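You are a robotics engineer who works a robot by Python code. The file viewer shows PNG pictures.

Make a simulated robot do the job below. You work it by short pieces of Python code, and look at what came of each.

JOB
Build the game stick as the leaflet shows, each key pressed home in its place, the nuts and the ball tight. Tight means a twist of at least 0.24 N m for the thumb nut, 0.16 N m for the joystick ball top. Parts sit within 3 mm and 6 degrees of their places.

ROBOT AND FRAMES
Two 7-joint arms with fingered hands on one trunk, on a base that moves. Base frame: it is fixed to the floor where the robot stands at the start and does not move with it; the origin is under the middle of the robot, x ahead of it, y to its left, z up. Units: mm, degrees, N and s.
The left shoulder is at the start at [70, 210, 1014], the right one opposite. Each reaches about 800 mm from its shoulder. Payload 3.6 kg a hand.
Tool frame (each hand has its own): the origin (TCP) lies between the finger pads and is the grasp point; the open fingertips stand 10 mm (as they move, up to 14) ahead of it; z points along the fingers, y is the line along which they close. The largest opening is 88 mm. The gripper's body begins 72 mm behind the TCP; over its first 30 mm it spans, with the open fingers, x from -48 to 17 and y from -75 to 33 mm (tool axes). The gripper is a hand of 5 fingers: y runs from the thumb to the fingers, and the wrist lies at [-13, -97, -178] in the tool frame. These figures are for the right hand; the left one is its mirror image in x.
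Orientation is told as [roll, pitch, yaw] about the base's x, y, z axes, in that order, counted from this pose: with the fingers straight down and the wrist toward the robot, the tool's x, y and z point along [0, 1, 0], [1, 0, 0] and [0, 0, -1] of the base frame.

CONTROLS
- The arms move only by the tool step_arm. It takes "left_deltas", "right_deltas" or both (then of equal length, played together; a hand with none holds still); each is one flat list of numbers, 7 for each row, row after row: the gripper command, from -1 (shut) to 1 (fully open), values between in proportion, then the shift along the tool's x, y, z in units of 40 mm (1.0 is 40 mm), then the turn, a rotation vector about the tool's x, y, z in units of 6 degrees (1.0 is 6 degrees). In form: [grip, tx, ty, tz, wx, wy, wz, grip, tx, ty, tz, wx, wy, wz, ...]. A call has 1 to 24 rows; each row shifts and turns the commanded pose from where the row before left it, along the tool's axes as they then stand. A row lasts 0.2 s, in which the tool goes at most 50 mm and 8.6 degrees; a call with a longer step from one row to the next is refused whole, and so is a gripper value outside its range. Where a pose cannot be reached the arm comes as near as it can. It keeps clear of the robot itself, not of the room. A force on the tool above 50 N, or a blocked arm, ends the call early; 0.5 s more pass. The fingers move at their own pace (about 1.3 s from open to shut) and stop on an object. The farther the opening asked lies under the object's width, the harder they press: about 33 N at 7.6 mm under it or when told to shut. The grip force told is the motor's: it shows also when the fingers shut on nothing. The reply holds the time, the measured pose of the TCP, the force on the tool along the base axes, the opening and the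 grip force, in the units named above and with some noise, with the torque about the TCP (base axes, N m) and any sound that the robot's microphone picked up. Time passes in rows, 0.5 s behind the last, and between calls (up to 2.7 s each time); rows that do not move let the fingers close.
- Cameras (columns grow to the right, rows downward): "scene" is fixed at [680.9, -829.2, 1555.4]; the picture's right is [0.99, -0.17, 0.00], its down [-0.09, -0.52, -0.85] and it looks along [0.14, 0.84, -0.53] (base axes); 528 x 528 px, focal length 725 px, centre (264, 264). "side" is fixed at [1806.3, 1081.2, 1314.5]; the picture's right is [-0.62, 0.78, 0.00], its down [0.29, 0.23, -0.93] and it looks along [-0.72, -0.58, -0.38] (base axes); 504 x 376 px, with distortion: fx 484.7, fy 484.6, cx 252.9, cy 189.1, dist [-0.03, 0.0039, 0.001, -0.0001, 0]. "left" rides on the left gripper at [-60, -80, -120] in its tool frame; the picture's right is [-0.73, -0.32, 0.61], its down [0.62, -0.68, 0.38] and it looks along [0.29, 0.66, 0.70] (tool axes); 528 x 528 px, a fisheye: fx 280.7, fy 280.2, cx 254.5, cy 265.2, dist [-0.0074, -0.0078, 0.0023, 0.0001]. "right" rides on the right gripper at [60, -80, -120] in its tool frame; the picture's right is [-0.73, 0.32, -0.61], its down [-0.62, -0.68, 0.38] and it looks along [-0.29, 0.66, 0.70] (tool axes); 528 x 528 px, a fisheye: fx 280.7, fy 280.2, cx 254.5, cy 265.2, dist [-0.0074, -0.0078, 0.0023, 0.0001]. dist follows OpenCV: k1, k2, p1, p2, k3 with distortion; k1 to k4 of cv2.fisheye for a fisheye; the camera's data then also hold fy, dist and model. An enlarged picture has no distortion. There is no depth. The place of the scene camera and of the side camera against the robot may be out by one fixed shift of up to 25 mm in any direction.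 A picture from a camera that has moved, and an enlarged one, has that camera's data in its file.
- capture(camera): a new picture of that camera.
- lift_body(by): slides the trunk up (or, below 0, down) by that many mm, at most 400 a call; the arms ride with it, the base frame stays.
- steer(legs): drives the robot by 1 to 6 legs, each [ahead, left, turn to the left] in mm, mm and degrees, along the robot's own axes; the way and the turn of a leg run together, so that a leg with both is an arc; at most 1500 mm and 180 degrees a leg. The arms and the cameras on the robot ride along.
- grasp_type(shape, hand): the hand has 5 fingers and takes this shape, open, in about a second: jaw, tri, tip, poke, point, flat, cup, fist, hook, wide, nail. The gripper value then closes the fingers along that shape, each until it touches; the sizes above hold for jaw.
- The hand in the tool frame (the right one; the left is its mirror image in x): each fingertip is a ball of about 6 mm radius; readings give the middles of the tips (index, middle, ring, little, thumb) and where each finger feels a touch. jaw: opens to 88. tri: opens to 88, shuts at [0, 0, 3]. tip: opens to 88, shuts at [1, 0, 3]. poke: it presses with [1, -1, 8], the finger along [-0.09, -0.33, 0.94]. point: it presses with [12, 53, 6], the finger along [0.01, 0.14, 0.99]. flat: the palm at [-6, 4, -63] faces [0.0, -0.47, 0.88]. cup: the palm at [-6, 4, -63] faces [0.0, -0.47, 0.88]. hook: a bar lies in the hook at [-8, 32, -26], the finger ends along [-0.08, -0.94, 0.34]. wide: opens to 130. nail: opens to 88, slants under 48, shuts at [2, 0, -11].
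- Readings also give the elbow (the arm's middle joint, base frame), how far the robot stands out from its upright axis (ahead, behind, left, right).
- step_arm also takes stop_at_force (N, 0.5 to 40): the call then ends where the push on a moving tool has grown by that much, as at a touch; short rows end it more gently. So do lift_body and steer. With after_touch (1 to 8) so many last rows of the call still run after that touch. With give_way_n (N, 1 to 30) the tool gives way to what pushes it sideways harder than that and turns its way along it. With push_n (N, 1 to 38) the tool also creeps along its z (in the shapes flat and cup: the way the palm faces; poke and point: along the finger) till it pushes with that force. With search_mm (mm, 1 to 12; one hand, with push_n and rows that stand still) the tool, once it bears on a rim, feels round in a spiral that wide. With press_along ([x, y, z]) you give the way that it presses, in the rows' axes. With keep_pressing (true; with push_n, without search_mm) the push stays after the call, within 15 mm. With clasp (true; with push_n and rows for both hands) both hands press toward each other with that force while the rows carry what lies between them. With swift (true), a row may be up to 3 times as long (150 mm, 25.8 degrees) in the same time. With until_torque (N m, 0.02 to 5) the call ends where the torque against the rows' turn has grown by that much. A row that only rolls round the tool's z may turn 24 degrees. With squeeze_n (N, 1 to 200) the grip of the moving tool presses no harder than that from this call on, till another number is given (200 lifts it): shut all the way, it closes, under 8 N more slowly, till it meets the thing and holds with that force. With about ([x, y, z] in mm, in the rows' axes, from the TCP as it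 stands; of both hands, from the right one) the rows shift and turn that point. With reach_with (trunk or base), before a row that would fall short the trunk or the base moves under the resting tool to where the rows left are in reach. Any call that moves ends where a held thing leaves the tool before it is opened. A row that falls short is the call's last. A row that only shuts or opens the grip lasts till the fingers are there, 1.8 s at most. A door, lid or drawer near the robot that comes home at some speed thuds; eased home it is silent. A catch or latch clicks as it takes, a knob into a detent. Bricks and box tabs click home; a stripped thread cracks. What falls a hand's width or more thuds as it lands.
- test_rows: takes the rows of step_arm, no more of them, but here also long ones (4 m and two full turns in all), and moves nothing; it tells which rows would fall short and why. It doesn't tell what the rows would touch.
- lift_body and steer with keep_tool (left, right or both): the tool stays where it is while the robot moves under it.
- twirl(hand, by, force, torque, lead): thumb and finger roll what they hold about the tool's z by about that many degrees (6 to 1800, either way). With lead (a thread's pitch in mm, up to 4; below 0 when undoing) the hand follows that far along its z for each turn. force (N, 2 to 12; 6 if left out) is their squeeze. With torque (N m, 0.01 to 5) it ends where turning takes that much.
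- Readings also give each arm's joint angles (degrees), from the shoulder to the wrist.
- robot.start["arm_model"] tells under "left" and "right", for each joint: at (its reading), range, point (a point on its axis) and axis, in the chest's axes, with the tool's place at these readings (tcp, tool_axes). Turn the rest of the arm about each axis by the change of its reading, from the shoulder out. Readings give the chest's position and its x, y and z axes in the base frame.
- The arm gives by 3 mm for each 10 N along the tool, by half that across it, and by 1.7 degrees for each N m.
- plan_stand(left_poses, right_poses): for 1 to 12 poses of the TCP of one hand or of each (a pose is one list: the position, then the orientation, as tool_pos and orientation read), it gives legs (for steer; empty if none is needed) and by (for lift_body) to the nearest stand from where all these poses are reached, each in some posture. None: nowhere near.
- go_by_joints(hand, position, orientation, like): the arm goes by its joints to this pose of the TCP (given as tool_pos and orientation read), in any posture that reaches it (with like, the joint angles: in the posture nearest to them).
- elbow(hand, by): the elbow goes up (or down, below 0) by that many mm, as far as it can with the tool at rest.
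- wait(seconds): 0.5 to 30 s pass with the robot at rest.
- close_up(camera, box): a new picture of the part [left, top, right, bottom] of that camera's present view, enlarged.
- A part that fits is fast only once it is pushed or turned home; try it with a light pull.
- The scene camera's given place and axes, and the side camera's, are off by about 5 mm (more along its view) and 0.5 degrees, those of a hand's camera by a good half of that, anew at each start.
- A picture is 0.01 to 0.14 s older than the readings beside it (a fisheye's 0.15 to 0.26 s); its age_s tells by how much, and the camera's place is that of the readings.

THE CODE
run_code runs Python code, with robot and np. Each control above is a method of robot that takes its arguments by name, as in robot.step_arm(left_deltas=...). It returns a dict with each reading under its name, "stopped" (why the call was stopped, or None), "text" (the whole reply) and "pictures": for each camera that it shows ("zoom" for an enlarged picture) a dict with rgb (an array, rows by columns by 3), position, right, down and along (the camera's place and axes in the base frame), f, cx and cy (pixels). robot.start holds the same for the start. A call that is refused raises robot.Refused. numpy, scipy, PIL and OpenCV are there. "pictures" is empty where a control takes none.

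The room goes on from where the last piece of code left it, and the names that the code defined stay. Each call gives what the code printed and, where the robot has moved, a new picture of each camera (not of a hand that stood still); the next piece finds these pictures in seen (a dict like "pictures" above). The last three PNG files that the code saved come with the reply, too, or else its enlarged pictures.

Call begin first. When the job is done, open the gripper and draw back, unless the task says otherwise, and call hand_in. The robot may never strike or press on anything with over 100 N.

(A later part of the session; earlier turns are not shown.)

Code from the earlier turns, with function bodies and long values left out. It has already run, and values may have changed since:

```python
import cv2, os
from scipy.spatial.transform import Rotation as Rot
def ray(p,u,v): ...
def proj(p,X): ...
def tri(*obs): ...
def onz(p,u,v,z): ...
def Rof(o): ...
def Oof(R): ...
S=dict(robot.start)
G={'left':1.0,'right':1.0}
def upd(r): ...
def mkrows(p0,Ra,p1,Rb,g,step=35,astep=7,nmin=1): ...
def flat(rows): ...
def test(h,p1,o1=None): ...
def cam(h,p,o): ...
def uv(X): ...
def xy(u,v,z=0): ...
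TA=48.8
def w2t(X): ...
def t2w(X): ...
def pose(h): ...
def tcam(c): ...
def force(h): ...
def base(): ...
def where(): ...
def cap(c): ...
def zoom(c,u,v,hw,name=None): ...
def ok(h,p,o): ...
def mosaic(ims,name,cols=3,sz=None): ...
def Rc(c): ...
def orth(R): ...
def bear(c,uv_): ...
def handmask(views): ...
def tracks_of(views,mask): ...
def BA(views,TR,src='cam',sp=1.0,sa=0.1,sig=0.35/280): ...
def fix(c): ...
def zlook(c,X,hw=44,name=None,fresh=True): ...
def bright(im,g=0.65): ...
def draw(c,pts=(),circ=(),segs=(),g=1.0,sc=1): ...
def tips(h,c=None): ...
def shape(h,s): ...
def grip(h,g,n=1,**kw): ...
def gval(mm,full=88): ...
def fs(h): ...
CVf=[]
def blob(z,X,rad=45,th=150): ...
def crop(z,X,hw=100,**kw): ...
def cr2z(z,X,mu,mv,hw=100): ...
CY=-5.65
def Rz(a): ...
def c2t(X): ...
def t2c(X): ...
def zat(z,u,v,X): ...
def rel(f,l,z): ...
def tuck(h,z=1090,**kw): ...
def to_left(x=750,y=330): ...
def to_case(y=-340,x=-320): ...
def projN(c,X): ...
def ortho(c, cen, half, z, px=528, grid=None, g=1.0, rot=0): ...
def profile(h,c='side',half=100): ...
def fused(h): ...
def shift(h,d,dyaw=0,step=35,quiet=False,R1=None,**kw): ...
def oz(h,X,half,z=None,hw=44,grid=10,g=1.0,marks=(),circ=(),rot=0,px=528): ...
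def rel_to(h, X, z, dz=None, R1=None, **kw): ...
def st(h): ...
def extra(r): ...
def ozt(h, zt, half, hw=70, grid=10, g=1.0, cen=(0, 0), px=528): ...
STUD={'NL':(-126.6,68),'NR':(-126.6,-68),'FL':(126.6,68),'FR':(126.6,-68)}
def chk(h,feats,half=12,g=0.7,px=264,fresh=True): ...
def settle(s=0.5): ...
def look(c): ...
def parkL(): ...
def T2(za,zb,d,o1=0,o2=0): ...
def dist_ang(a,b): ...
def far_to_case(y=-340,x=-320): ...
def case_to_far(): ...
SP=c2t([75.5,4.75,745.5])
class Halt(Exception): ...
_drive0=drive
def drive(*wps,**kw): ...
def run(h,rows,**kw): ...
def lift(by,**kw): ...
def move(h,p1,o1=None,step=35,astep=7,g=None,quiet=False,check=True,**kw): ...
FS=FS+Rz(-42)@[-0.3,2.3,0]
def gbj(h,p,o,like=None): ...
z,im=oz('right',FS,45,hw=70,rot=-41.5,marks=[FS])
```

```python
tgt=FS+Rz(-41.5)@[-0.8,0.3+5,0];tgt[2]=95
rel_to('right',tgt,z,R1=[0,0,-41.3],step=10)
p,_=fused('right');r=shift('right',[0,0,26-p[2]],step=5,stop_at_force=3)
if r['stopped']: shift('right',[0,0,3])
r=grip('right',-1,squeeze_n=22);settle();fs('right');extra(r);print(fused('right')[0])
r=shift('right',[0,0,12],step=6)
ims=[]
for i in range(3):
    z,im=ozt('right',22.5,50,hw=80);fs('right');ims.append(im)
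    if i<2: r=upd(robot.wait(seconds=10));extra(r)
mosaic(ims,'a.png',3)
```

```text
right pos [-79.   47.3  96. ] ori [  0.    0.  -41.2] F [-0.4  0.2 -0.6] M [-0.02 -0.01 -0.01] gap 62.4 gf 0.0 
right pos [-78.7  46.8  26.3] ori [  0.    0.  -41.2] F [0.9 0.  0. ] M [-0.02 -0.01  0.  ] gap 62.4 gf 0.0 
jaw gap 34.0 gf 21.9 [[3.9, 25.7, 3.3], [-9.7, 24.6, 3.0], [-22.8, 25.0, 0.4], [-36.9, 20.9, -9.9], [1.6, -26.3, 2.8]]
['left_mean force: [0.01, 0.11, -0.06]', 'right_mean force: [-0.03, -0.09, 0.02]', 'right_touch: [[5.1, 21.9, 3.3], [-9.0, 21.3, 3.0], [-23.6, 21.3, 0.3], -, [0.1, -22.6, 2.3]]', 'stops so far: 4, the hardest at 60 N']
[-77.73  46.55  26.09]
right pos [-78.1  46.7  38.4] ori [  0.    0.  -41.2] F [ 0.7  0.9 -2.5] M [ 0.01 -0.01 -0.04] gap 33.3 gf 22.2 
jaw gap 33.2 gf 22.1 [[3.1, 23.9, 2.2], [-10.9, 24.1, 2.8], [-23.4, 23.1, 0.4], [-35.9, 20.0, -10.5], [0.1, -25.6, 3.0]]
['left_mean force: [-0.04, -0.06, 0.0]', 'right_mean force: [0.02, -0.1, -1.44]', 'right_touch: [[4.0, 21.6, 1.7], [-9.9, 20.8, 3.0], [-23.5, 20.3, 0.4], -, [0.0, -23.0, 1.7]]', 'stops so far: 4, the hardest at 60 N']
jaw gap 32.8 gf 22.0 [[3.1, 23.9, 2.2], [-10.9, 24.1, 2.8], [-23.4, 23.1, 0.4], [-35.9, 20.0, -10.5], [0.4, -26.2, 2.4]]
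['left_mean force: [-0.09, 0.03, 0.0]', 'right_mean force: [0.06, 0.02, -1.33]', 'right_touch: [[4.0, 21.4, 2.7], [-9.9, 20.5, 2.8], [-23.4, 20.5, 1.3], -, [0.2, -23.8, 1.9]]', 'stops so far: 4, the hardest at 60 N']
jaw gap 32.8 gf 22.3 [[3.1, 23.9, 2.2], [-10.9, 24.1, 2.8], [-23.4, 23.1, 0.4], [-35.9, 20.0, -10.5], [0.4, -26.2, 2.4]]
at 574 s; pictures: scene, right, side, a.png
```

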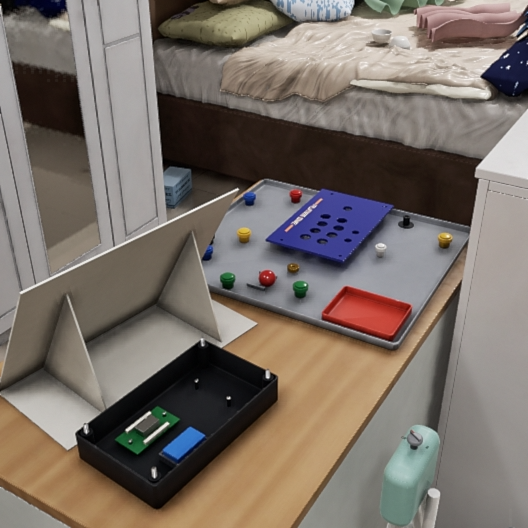

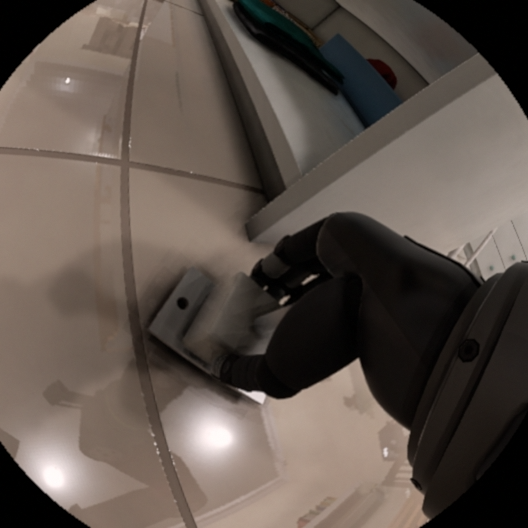

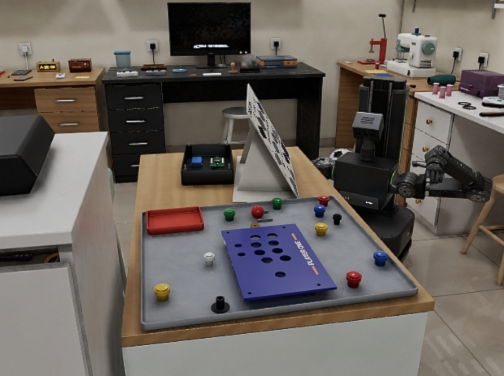

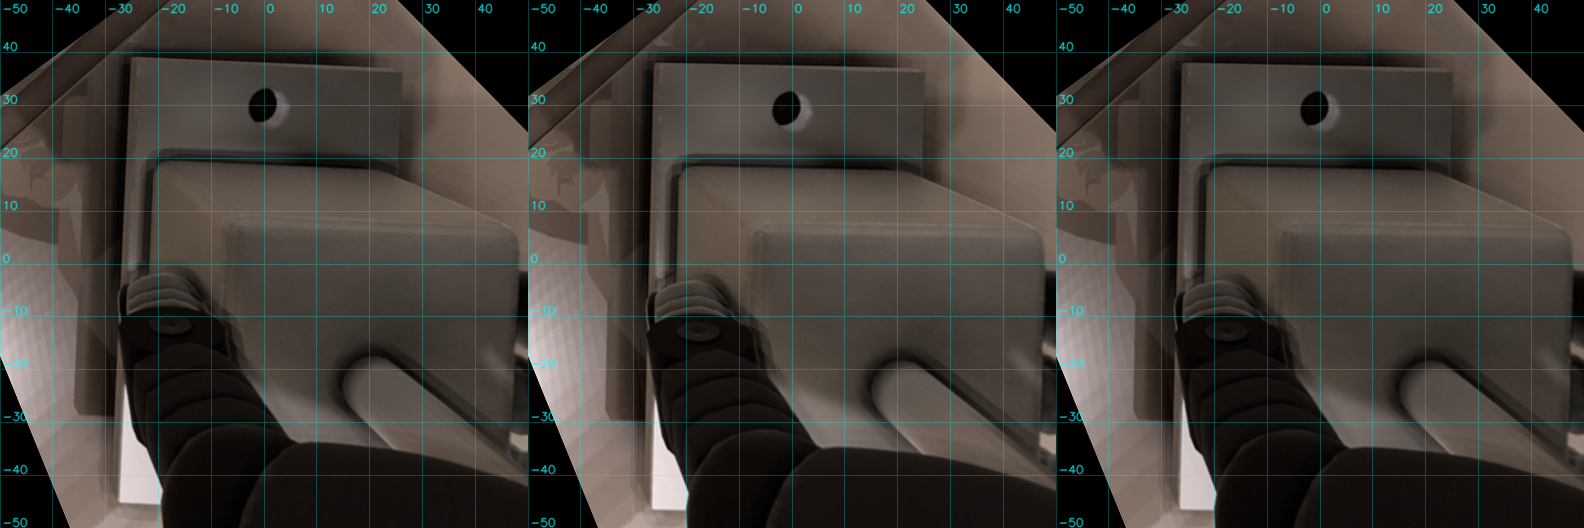

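```python
def holepos():
    z,im=ozt('right',22.5,14,hw=44,cen=(29,0),grid=None,px=280);g=cv2.GaussianBlur(im.astype(np.float32).mean(2),(0,0),2)
    return im
ims=[ozt('right',22.5,50,hw=80,px=400)[1]]
move('right',[-90,55,120],step=15);move('right',[-150,50,380],step=25);fs('right');ims.append(ozt('right',22.5,50,hw=80,px=400)[1])
lift(330);lift(328);fs('right');ims.append(ozt('right',22.5,50,hw=80,px=400)[1])
b,a=base();move('right',rel(440,-200,1070),[0,0,a],step=20);fs('right');ims.append(ozt('right',22.5,50,hw=80,px=400)[1]);print(S['right_joint angles'])
mosaic(ims,'a.png',4)
```

```text
right pos [-90.3  56.5 120. ] ori [  0.   -0.1 -41.2] F [ 0.  -0.6 -1.3] M [ 0.04  0.   -0.03] gap 32.8 gf 21.8 
right pos [-150.3   51.2  380.8] ori [  0.1   0.  -41.2] F [ 0.   0.6 -1.8] M [-0.    0.05  0.  ] gap 32.8 gf 21.6 
jaw gap 32.8 gf 21.6 [[3.1, 23.9, 2.2], [-10.9, 24.1, 2.8], [-23.4, 23.1, 0.4], [-35.9, 20.0, -10.5], [0.4, -26.2, 2.4]]
chest 811.0 None
chest 1140.9 None
jaw gap 32.7 gf 21.9 [[3.1, 23.9, 2.2], [-9.9, 24.1, 3.6], [-23.4, 24.4, 0.4], [-35.9, 20.0, -10.5], [1.3, -26.9, 2.1]]
right pos [-152.5   25.2 1071. ] ori [  0.    0.1 -42.1] F [ 0.6  0.2 -0.2] M [ 0.    0.01 -0.03] gap 32.3 gf 22.0 
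jaw gap 32.3 gf 22.0 [[3.1, 23.9, 2.2], [-9.9, 24.1, 3.6], [-23.4, 24.4, 0.4], [-35.9, 20.0, -10.5], [0.7, -26.9, 2.5]]
[137.0, 61.5, -118.3, 133.1, 79.9, -72.7, 72.1]
at 590 s; pictures: scene, right, left, side, a.png
```

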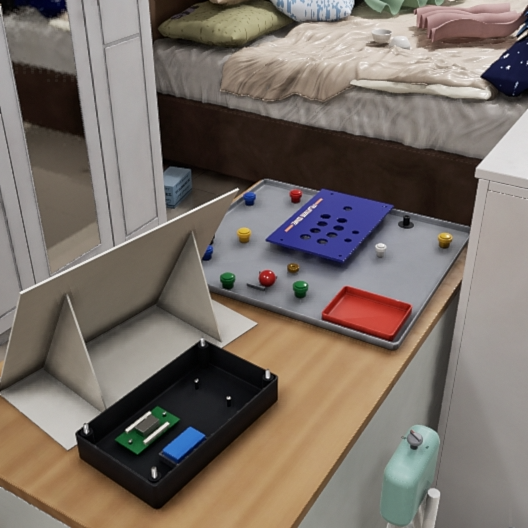

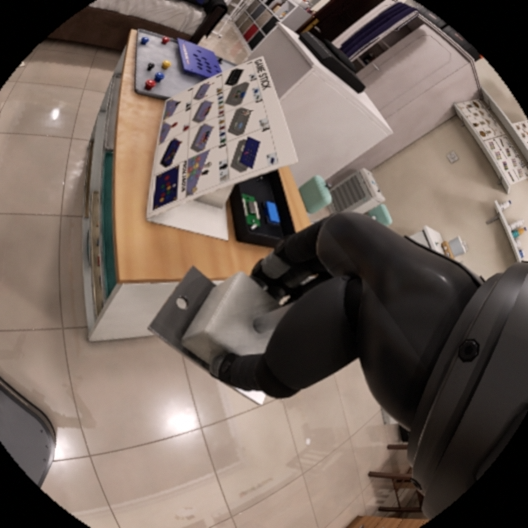

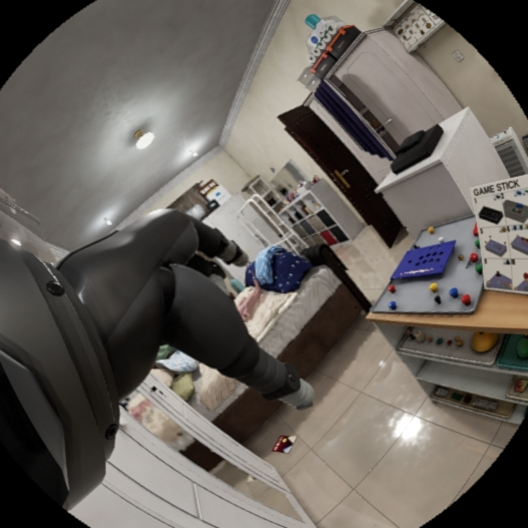

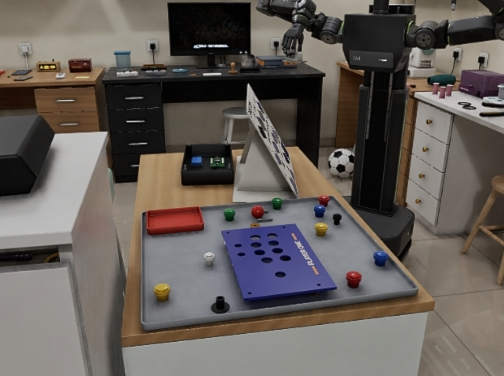

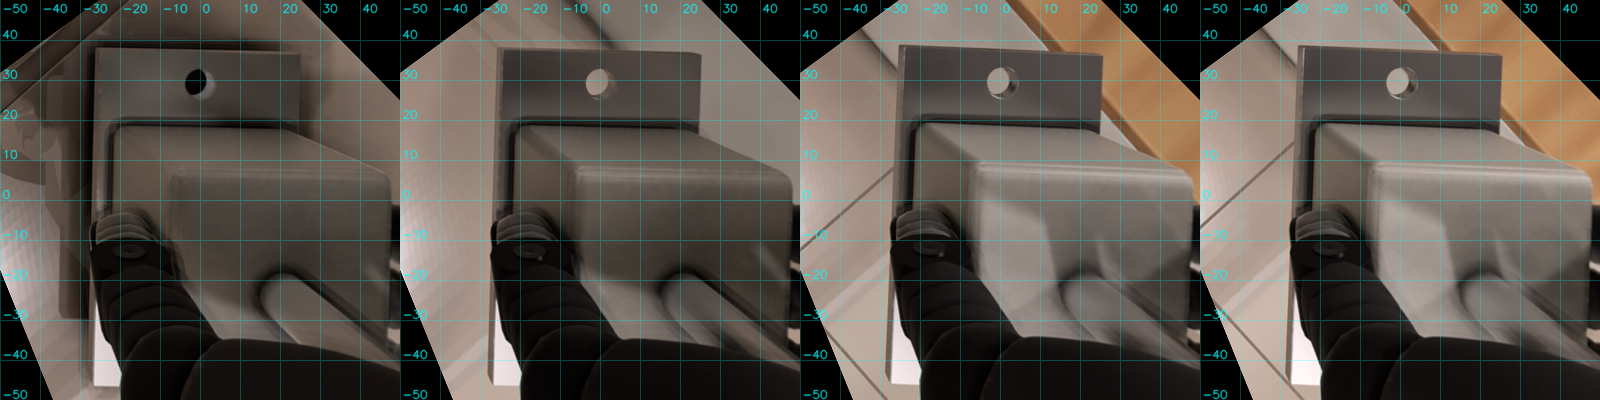

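```python
drive(('m',-460,380),('m',-460,-340),('t',0));fs('right')
drive(('t',0),('m',-315,-340));fs('right')
move('right',[200,-470,900],[0,0,CY],step=25)
move('right',[SP[0],SP[1]+5,850],[0,0,CY],step=20);print(S['right_joint angles'])
z,im=ozt('right',22.5,50,hw=80);fs('right')
z2,im2=oz('right',SP+[0,0,18.2],50,hw=70,g=0.6,rot=CY,marks=[c2t([75.5,38.7,0]),c2t([75.5,-29.2,0])])
print(z2['tool'][1].T@(SP-z2['tool'][0]),Oof(z2['tool'][1]))
mosaic([im,im2],'a.png',2)
```

```text
base [-449. -337.] heading 0.5 chest z 1140.9 stop None
jaw gap 32.1 gf 22.1 [[4.8, 23.7, 3.2], [-9.3, 24.4, 2.8], [-23.4, 24.4, 0.4], [-35.9, 20.0, -10.5], [0.3, -25.5, 1.4]]
base [-318. -343.] heading 0.2 chest z 1140.7 stop None
jaw gap 32.1 gf 22.3 [[4.8, 23.7, 3.2], [-9.3, 24.4, 2.8], [-23.4, 24.4, 0.4], [-35.9, 20.0, -10.5], [0.3, -25.5, 1.4]]
right pos [ 199.2 -471.8  902.1] ori [ 0.2 -0.1 -5.5] F [-0.5 -0.3 -1.2] M [0.06 0.02 0.01] gap 32.1 gf 22.1 
right pos [ 283.8 -359.9  849.9] ori [ 0.1 -0.2 -6. ] F [-0.9 -0.4 -1.7] M [ 0.02  0.01 -0.05] gap 32.1 gf 22.2 
[96.5, 12.8, -119.7, 84.8, 57.2, -59.0, 95.7]
jaw gap 32.1 gf 21.8 [[4.8, 23.7, 3.2], [-9.3, 24.4, 2.8], [-23.4, 24.4, 0.4], [-35.9, 20.0, -10.5], [0.3, -25.5, 1.4]]
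[ -4.84   0.11 103.95] [ 0.1  -0.24 -6.05]
at 605 s; pictures: scene, right, left, side, a.png
```

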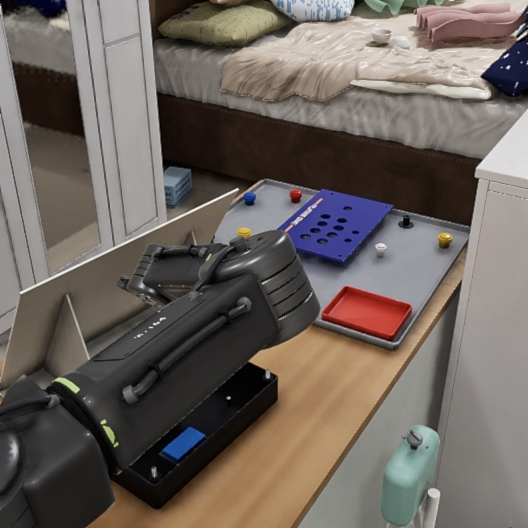

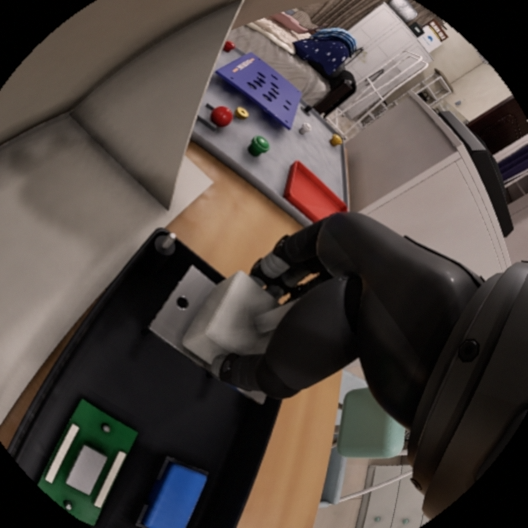

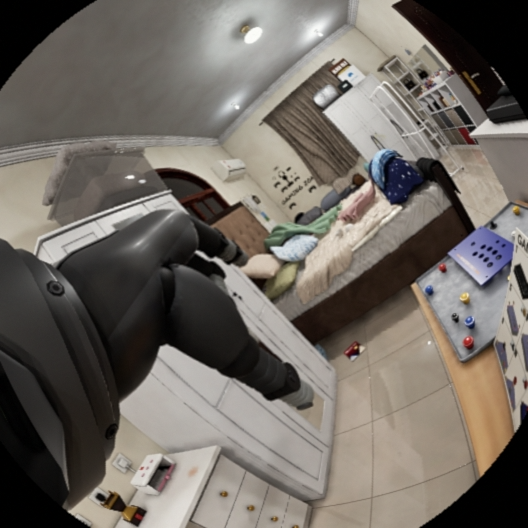

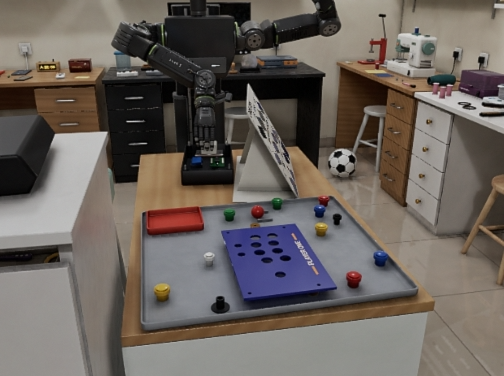

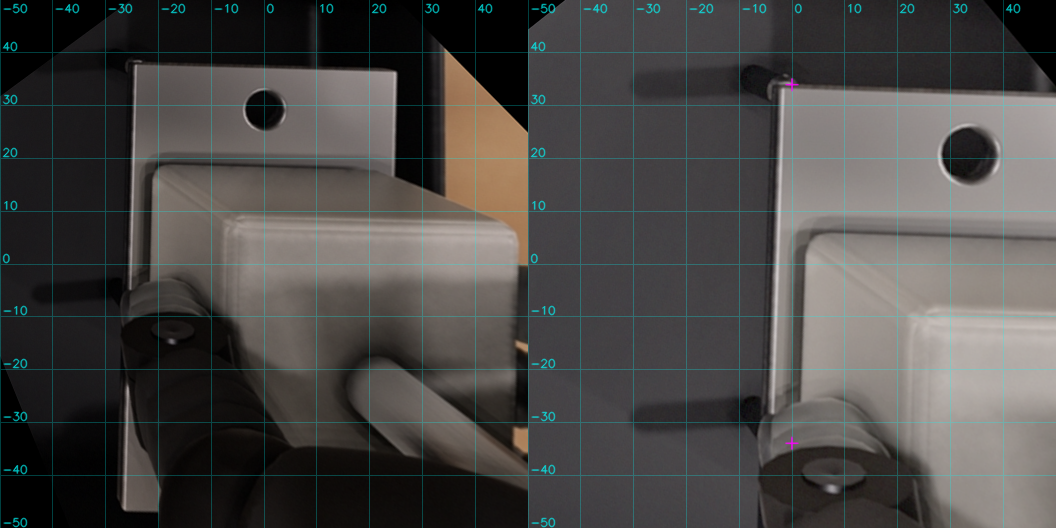

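```python
Rg=Rof([0,0,CY+1.45]);tgt=SP-Rg@[-4.8,-0.75,0];tgt[2]=794
rel_to('right',tgt,z2,R1=[0,0,CY+1.45],step=12)
zz,ims=chk('right',[(c2t([*STUD['FL'],790.5]),[3,9]),(c2t([-9,29.9,760.7]),[2])],px=400)
p,R=zz['tool']
for P_ in (c2t([75.5,38.7,763.7]),c2t([75.5,-29.2,763.7])): print(R.T@(P_-p))
z,im=ozt('right',26,10,hw=44,g=0.6,cen=(29.2,0.1),px=400,grid=2)
mosaic(ims+[im],'a.png',3)
```

```text
right pos [ 285.7 -361.4  795. ] ori [-0.2  0.2 -4.2] F [ 0.1  0.3 -1.2] M [-0.02 -0.01 -0.01] gap 32.0 gf 21.5 
[29.96 -0.75 30.95]
[-37.92  -2.47  31.15]
at 607 s; pictures: scene, right, side, a.png
```

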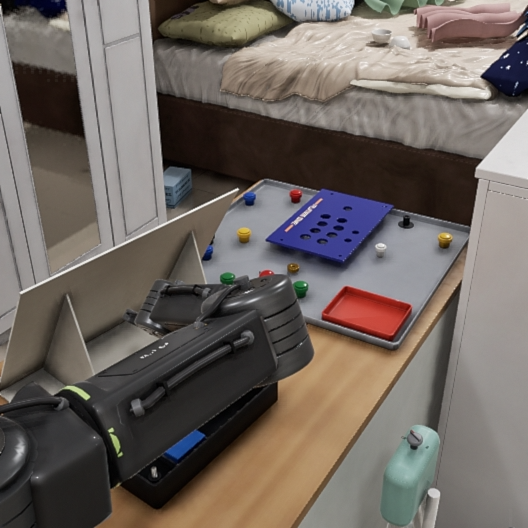

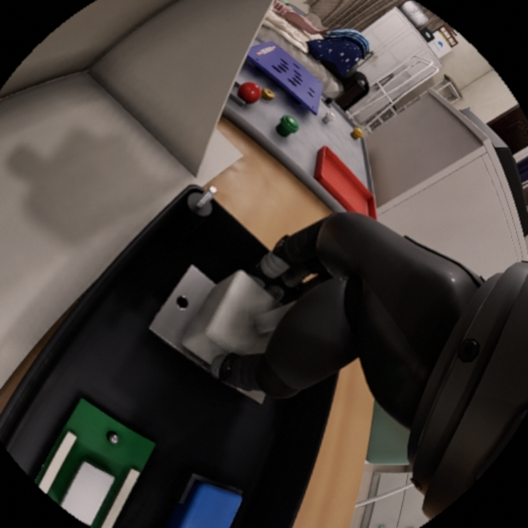

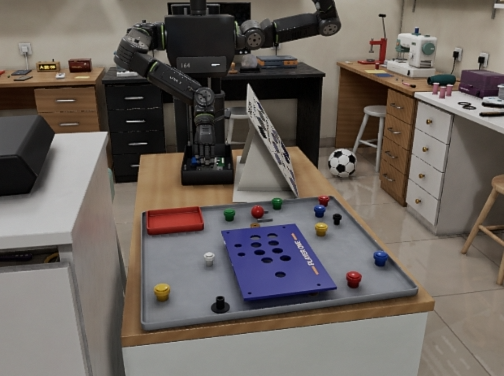

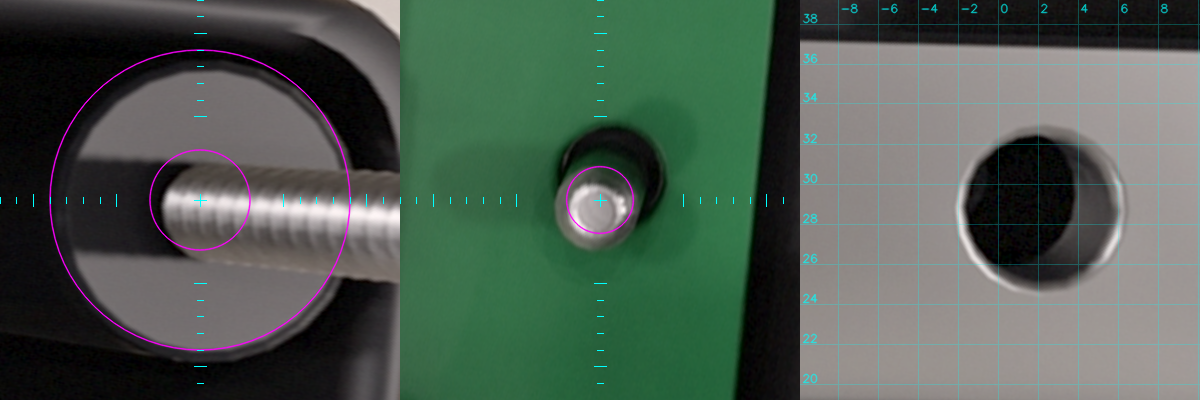

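```python
shift('right',R@[0.25,-0.65,0],quiet=True)
r=shift('right',[0,0,-28],step=1.5,stop_at_force=4);extra(r)
z,im=ozt('right',22.5,50,hw=80,g=0.7);print(z['tool'][0]);st('right')
mosaic([bright(z['rgb'],.7),im],'a.png',2)
```

```text
right pos [ 283.9 -360.3  772.2] ori [-0.2  0.1 -4.2] F [-0.3 -0.8  0.3] M [ 0.03 -0.07 -0.01] gap 31.9 gf 21.9 STOP stopped in row 17 (right hand): the force on the tool changed by as much as was asked; the commanded pose now 
['right_touch: [[5.0, 21.1, 4.1], [-9.1, 20.9, 3.2], [-23.0, 20.1, 0.5], -, [-0.3, -23.6, 1.6]]', 'stops so far: 4, the hardest at 60 N', "stopped in row 17 (right hand): the force on the tool changed by as much as was asked; the commanded pose now lies on the row's line, as far along as the tool got"]
[ 284.3  -360.2   773.07]
right pos [ 283.9 -360.1  772.2] ori [-0.3  0.1 -4.2] F [-0.1 -3.  -0.8] M [ 0.   -0.04  0.01] gap 31.9 gf 21.9 STOP stopped in row 17 (right hand): the force on the tool changed by as much as was asked; the commanded pose now
at 612 s; pictures: scene, right, side, a.png
```

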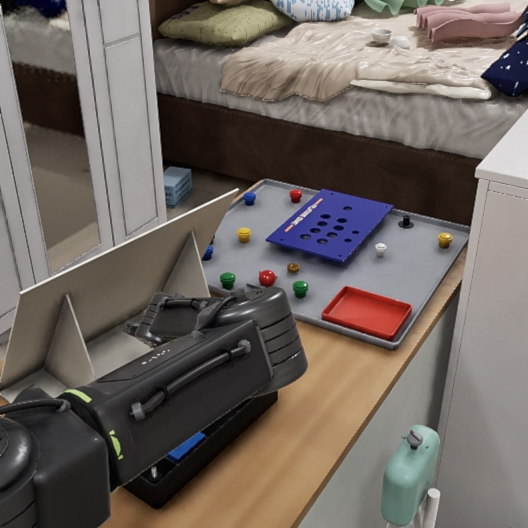

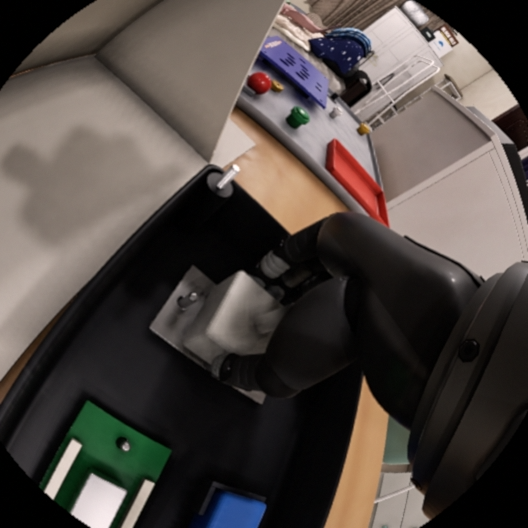

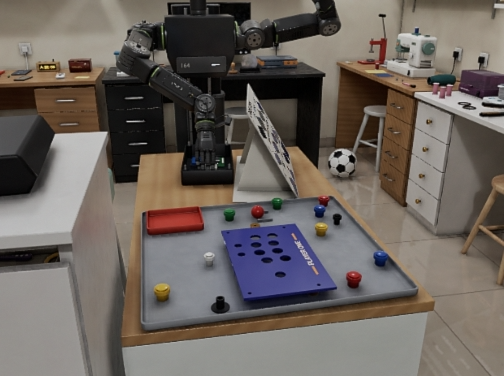

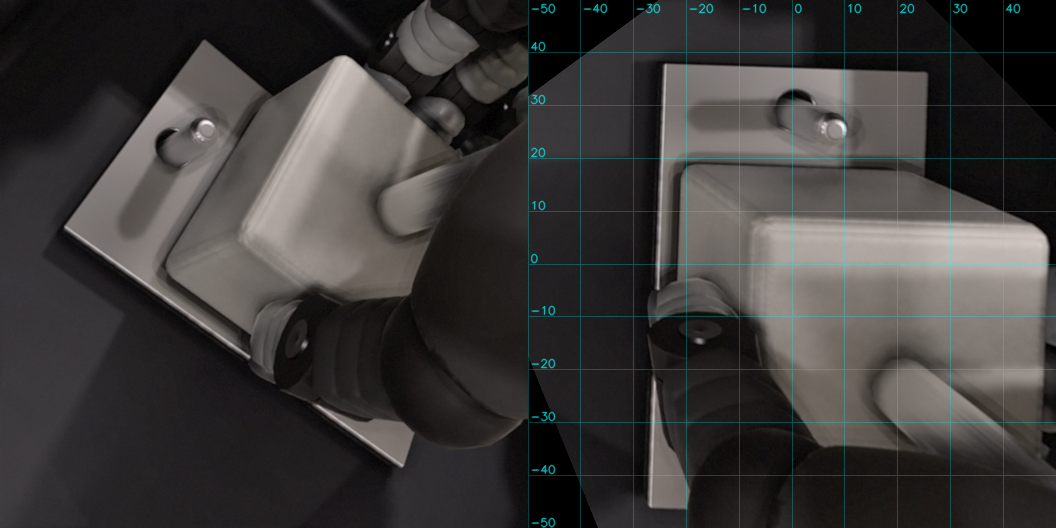

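```python
shift('right',[0,-0.5,0],quiet=True)
r=grip('right',gval(50));settle();st('right');extra(r)
shift('right',[0,0,20],step=5,stop_at_force=6);shift('right',[0,0,70],step=15)
move('right',[290,-440,900],[0,0,20],g=1.0)
z2,im2=oz('right',SP+[0,0,3.5],55,hw=60,g=0.6,rot=CY,marks=[c2t([75.5,38.7,0]),c2t([75.5,-29.2,0])])
mosaic([bright(z2['rgb'],.7),im2],'a.png',2)
```

```text
right pos [ 283.7 -360.3  772.3] ori [-0.2  0.2 -4.2] F [-1.  -0.9 -0.2] M [0.01 0.01 0.01] gap 50.6 gf 0.2 
['left_mean force: [0.01, 0.06, 0.04]', 'right_mean force: [0.82, -0.59, 0.11]', 'stops so far: 4, the hardest at 60 N']
right pos [ 285.  -360.9  791.4] ori [-0.2  0.2 -4.2] F [-0.3 -0.1  0.1] M [ 0.03 -0.02  0.05] gap 50.6 gf 0.1 
right pos [ 283.  -360.7  861.6] ori [-0.2  0.2 -4.2] F [0.5 0.8 0.3] M [-0.02  0.02  0.  ] gap 50.6 gf 0.1 
right pos [ 291.9 -440.3  900.4] ori [ 0.  -0.2 20.2] F [-0.2  0.1  0.1] M [ 0.02  0.01 -0.01] gap 84.4 gf 0.0
at 619 s; pictures: scene, right, side, a.png
```

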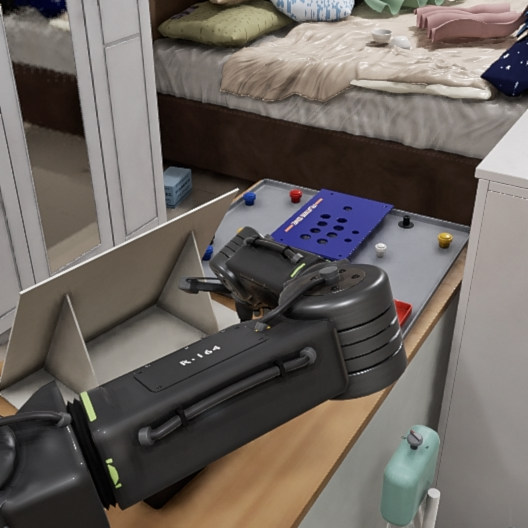

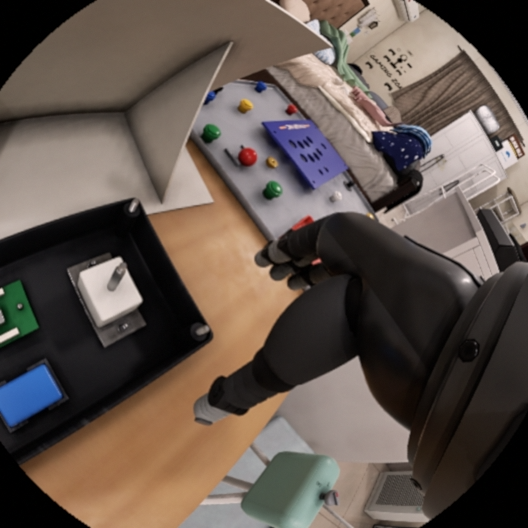

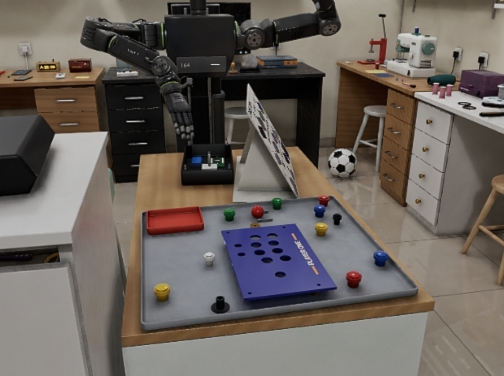

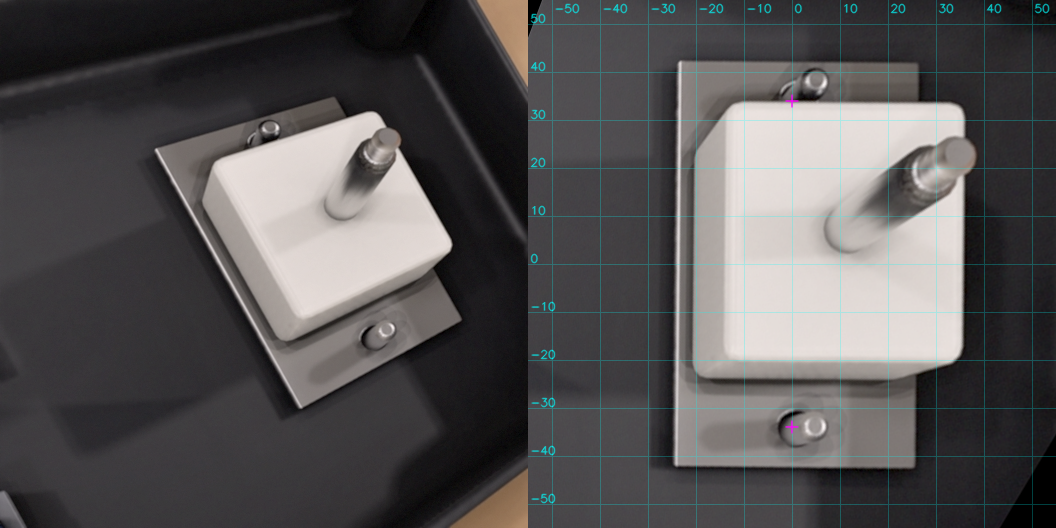

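```python
c=look('right')
print('old far',onz(CVf[10],209,167,744),onz(CVf[0],151,143,744),'old near',onz(CVf[6],25*4/3,(548-396)*4/3,744))
print('now far',onz(c,213,202,744),onz(c,150,212,744),'gusset foot',onz(c,162,202,745))
z=zlook('right',(182,195),44,fresh=False)
mosaic([z,ortho(z,(440,-300),80,744,grid=20)],'a.png',2)
```

```text
old far [ 510.78 -223.16  744.  ] [ 505.21 -223.1   744.  ] old near [  90.34 -227.95  744.  ]
now far [ 491.55 -320.2   744.  ] [ 390.01 -300.06  744.  ] gusset foot [ 413.32 -293.62  745.  ]
at 619 s; pictures: a.png
```

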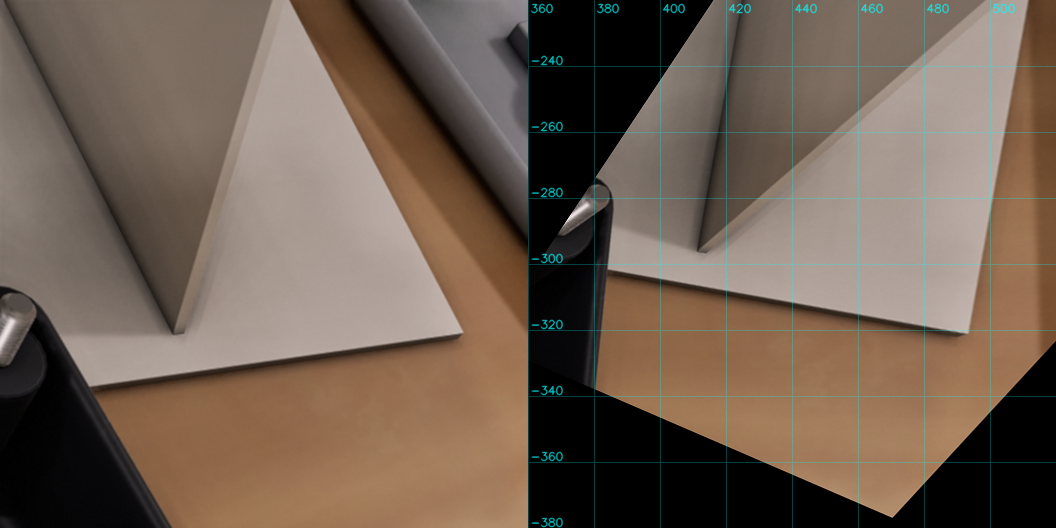

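```python
shape('right','fist')
move('right',[300,-470,930],[0,0,40])
drive(('m',-292,-310));lift(-100)
for yaw in(40,50,60):
    Rg=Rof([0,0,yaw]);ct=np.array([413.,-300,0]);p=ct-Rg@[-10,35,0];p[2]=755
    print(yaw,p,test('right',p,[0,0,yaw]).split('\n')[0][:150],'|',test('right',p+[18,90,0],[0,0,yaw]).split('\n')[0][:200])
    print('   ',test('right',p+[18,90,0],Rot.from_euler('y',-15,degrees=True).as_matrix()@Rg).split('\n')[0][:200])
```

```text
fist [[5.3, -4.9, -46.5], [-8.1, -6.6, -45.9], [-22.0, -8.7, -47.9], [-32.9, -9.4, -51.8], [17.1, 16.6, -15.9]] 0.1
right pos [ 298.6 -470.5  930.8] ori [-0.1  0.3 40. ] F [ 0.1  0.5 -0.5] M [-0.01 -0.01 -0.01] gap 80.8 gf 0.1 
base [-290. -309.] heading 0.2 chest z 1140.3 stop None
chest 1041.8 None
40 [ 379.76 -314.84  755.  ] every row is in reach | right hand would fall short: row 5 (row 5: the arm is stretched; short by 4.0 mm and 0.0 degrees; the last pose is in reach with the trunk moved by -50.0 mm; with reach_with the robot looks for a plac
    every row is in reach
50 [ 382.84 -320.38  755.  ] every row is in reach | right hand would fall short: row 5 (row 5: the arm is stretched; short by 18.0 mm and 1.0 degrees; no clear posture reaches the last pose from here; it does with the base 100.0 mm ahead and 0.0 to the
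    every row is in reach
60 [ 386.84 -325.31  755.  ] every row is in reach | right hand would fall short: row 5 (row 5: the arm is stretched; short by 35.0 mm and 3.0 degrees; no clear posture reaches the last pose from here; it does with the base 100.0 mm ahead and 0.0 to the
    every row is in reach
at 626 s; pictures: scene, right, left, side
```

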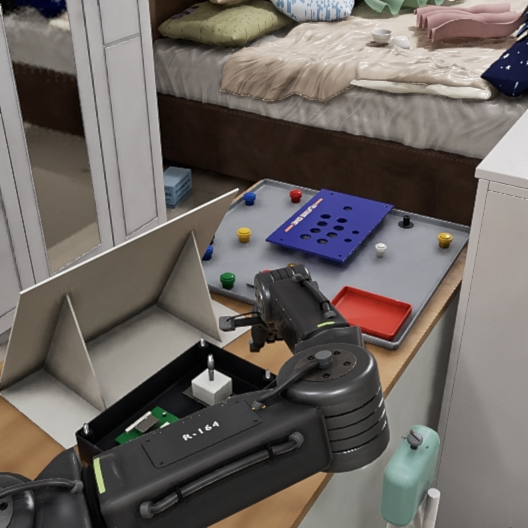

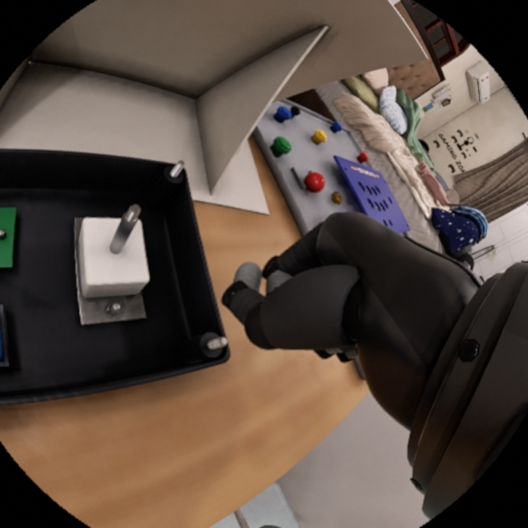

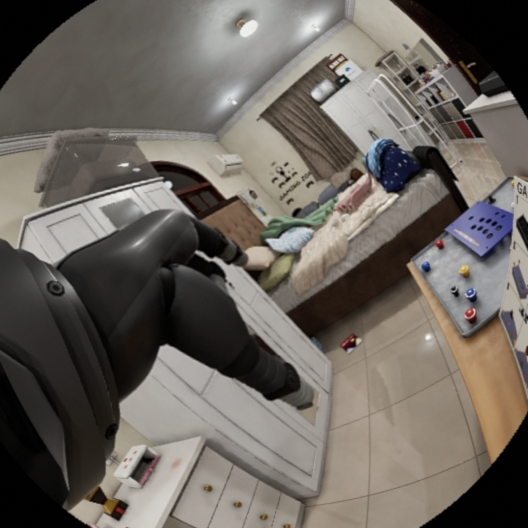

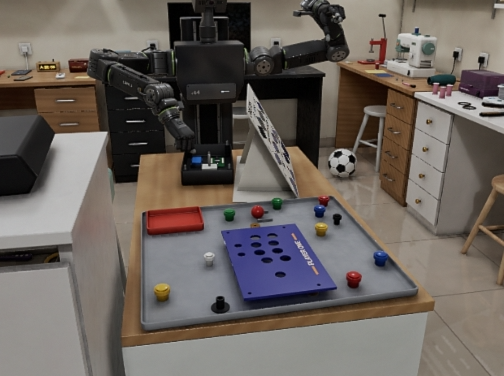

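```python
Rp=Rot.from_euler('y',-22,degrees=True).as_matrix()@Rof([0,0,78])
ctool=np.array([-6,35,-30.])
def pk(ct): return np.array(ct,float)-Rp@ctool
p0=pk([413,-330,790]);p1=pk([430,-185,790]);print(p0,p1)
for q in(p0+[0,0,100],p0,p1): print(test('right',q,Rp).split('\n')[0][:200])
for n,t in dict(thumbtip=(23,17,-10),thumbknuckle=(23,-20,-20),thumbbase=(15,-44,-60),little=(-48,30,-25),cam=(60,-80,-100),wrist=(-13,-97,-178)).items(): print(n,p0+Rp@np.array(t,float))
```

```text
[ 412.05 -362.99  757.26] [ 429.05 -217.99  757.26]
every row is in reach
every row is in reach
right hand would fall short: row 6 (row 6: the arm is stretched; short by 29.0 mm and 5.0 degrees; no clear posture reaches the last pose from here; it does with the base 100.0 mm ahead and 0.0 to the
thumbtip [ 390.72 -341.58  759.43]
thumbknuckle [ 379.84 -377.77  765.82]
thumbbase [ 367.49 -402.91  803.97]
little [ 452.   -343.62  800.36]
cam [ 304.75 -428.76  821.76]
wrist [ 338.46 -460.57  919.51]
at 626 s; pictures: scene, side
```

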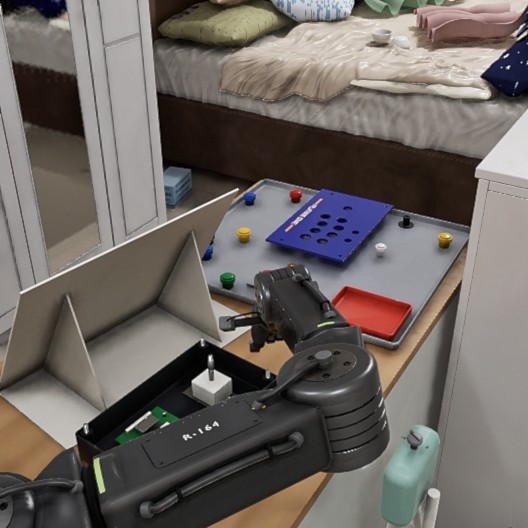

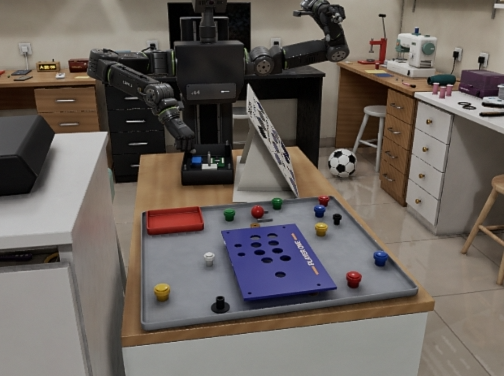

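```python
move('right',[200,-520,950],[0,0,40])
drive(('m',-370,-300));drive(('t',38));drive(('m',-345,-290))
Rp=Rof([0,0,76])
p0=pk([413,-335,790]);p1=pk([430,-185,790]);print(p0,p1)
for q in(p0+[0,0,130],p0,p1): print(test('right',q,Rp).split('\n')[0][:200])
st('right');print(S['stands out'])
```

```text
right pos [ 198.9 -522.4  948.2] ori [-0.2  0.1 39.8] F [ 0.6  0.  -0.7] M [ 0.01 -0.02  0.01] gap 80.8 gf 0.1 
base [-372. -299.] heading 0.2 chest z 1041.3 stop None
base [-371. -305.] heading 37.4 chest z 1041.3 stop None
base [-350. -285.] heading 37.4 chest z 1042.2 stop None
[ 398.71 -367.51  760.  ] [ 415.71 -217.51  760.  ]
every row is in reach
every row is in reach
every row is in reach
right pos [ 172.3 -161.3  947.8] ori [ 0.2  0.  77.2] F [-0.4  0.3  0.4] M [-0.02 -0.03 -0.02] gap 80.8 gf 0.0 
[536.0, 267.0, 580.0, 552.0]
at 639 s; pictures: scene, right, left, side
```

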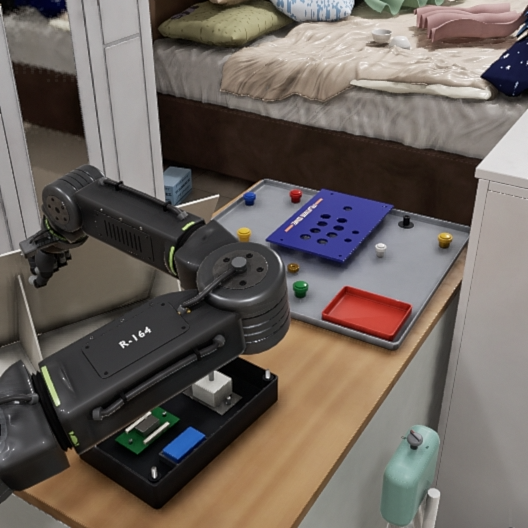

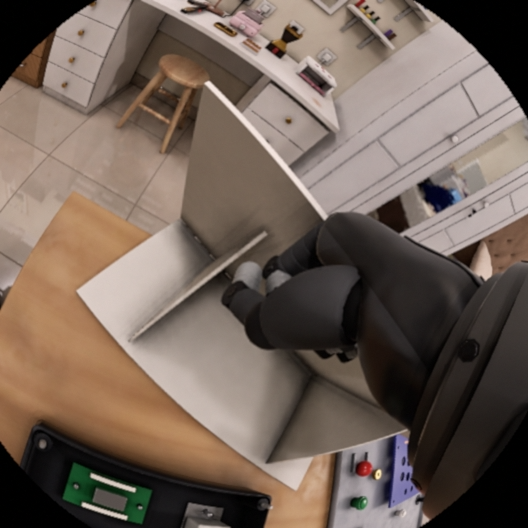

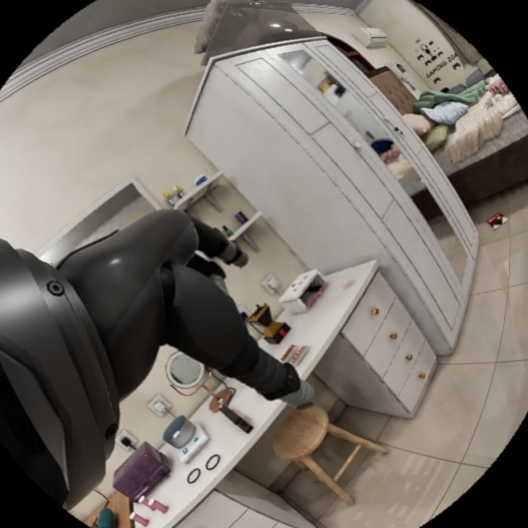

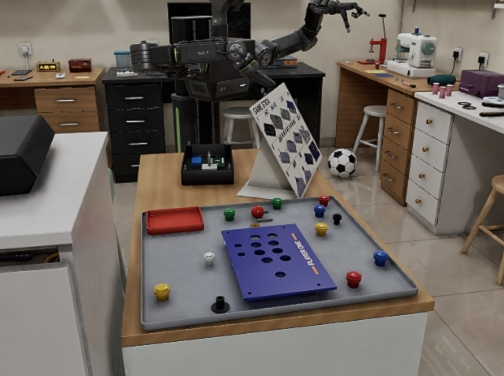

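```python
c=look('right')
nb=onz(c,77,290,744);fb=onz(c,297,490,744);print('near back',nb,'far back',fb,dist_ang(nb,fb),'near front',onz(c,181,220,744))
print('gussets',onz(c,131,340,745),onz(c,267,461,745))
zz,ims=chk('right',[(c2t([*STUD['FL'],790.5]),[3,9]),(c2t([*STUD['NL'],790.5]),[3,9])],px=264)
z=zoom('side',285,150,70);st('right')
mosaic([z['rgb']],'b.png',1);mosaic(ims,'a.png',2)
```

```text
near back [  70.46 -117.    744.  ] far back [ 449.   -300.96  744.  ] (420.9, -25.9) near front [155.41  50.66 744.  ]
gussets [ 151.84 -143.12  745.  ] [ 376.97 -252.    745.  ]
right pos [ 172.3 -161.3  947.8] ori [ 0.3  0.1 77.1] F [-0.7 -0.2  0.7] M [-0.02 -0.01 -0.01] gap 80.8 gf 0.0
at 640 s; pictures: scene, side, b.png, a.png
```

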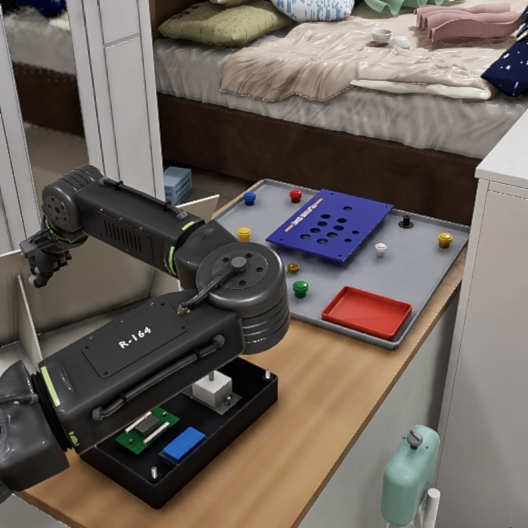

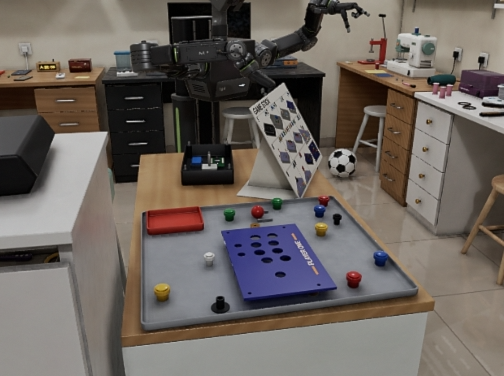

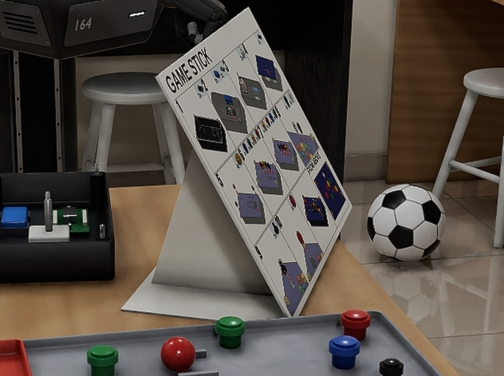

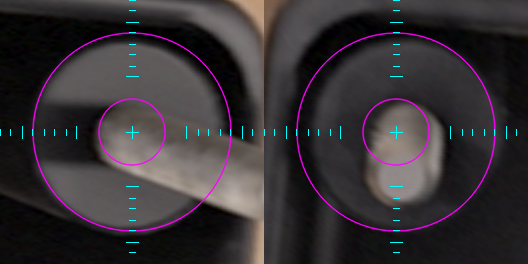

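```python
def drive(*wps,low_ok=False,**kw):
    if not low_ok:
        for h in('left','right'):
            if pose(h)[0][2]<1050: raise Halt(h+' hand is low')
    r=_drive0(*wps,**kw)
    if r['stopped']: raise Halt(r['stopped'])
    return r
r=shift('right',[-25,-60,4],step=10,stop_at_force=4)
if r['stopped']: raise Halt('touch')
shift('right',[-20,-100,10],step=25)
lift(100)
move('right',[120,-330,1100],[0,0,50]);print(S['right_joint angles'])
```

```text
right pos [ 146.4 -220.8  950.8] ori [ 0.3  0.  77.1] F [0.4 0.  0. ] M [-0.01  0.01  0.04] gap 80.8 gf 0.1 
right pos [ 126.6 -320.4  959.7] ori [ 0.3  0.  77.1] F [-0.  -0.1 -0.4] M [ 0.05 -0.07 -0.01] gap 80.8 gf 0.1 
chest 1141.2 None
right pos [ 120.1 -329.1 1100.9] ori [ 0.1 -0.3 49.9] F [-0.7 -0.3  0.5] M [-0.02 -0.03  0.  ] gap 80.8 gf 0.1 
[112.6, 99.7, -79.7, 140.3, 94.6, -81.1, 30.2]
at 648 s; pictures: scene, right, left, side
```

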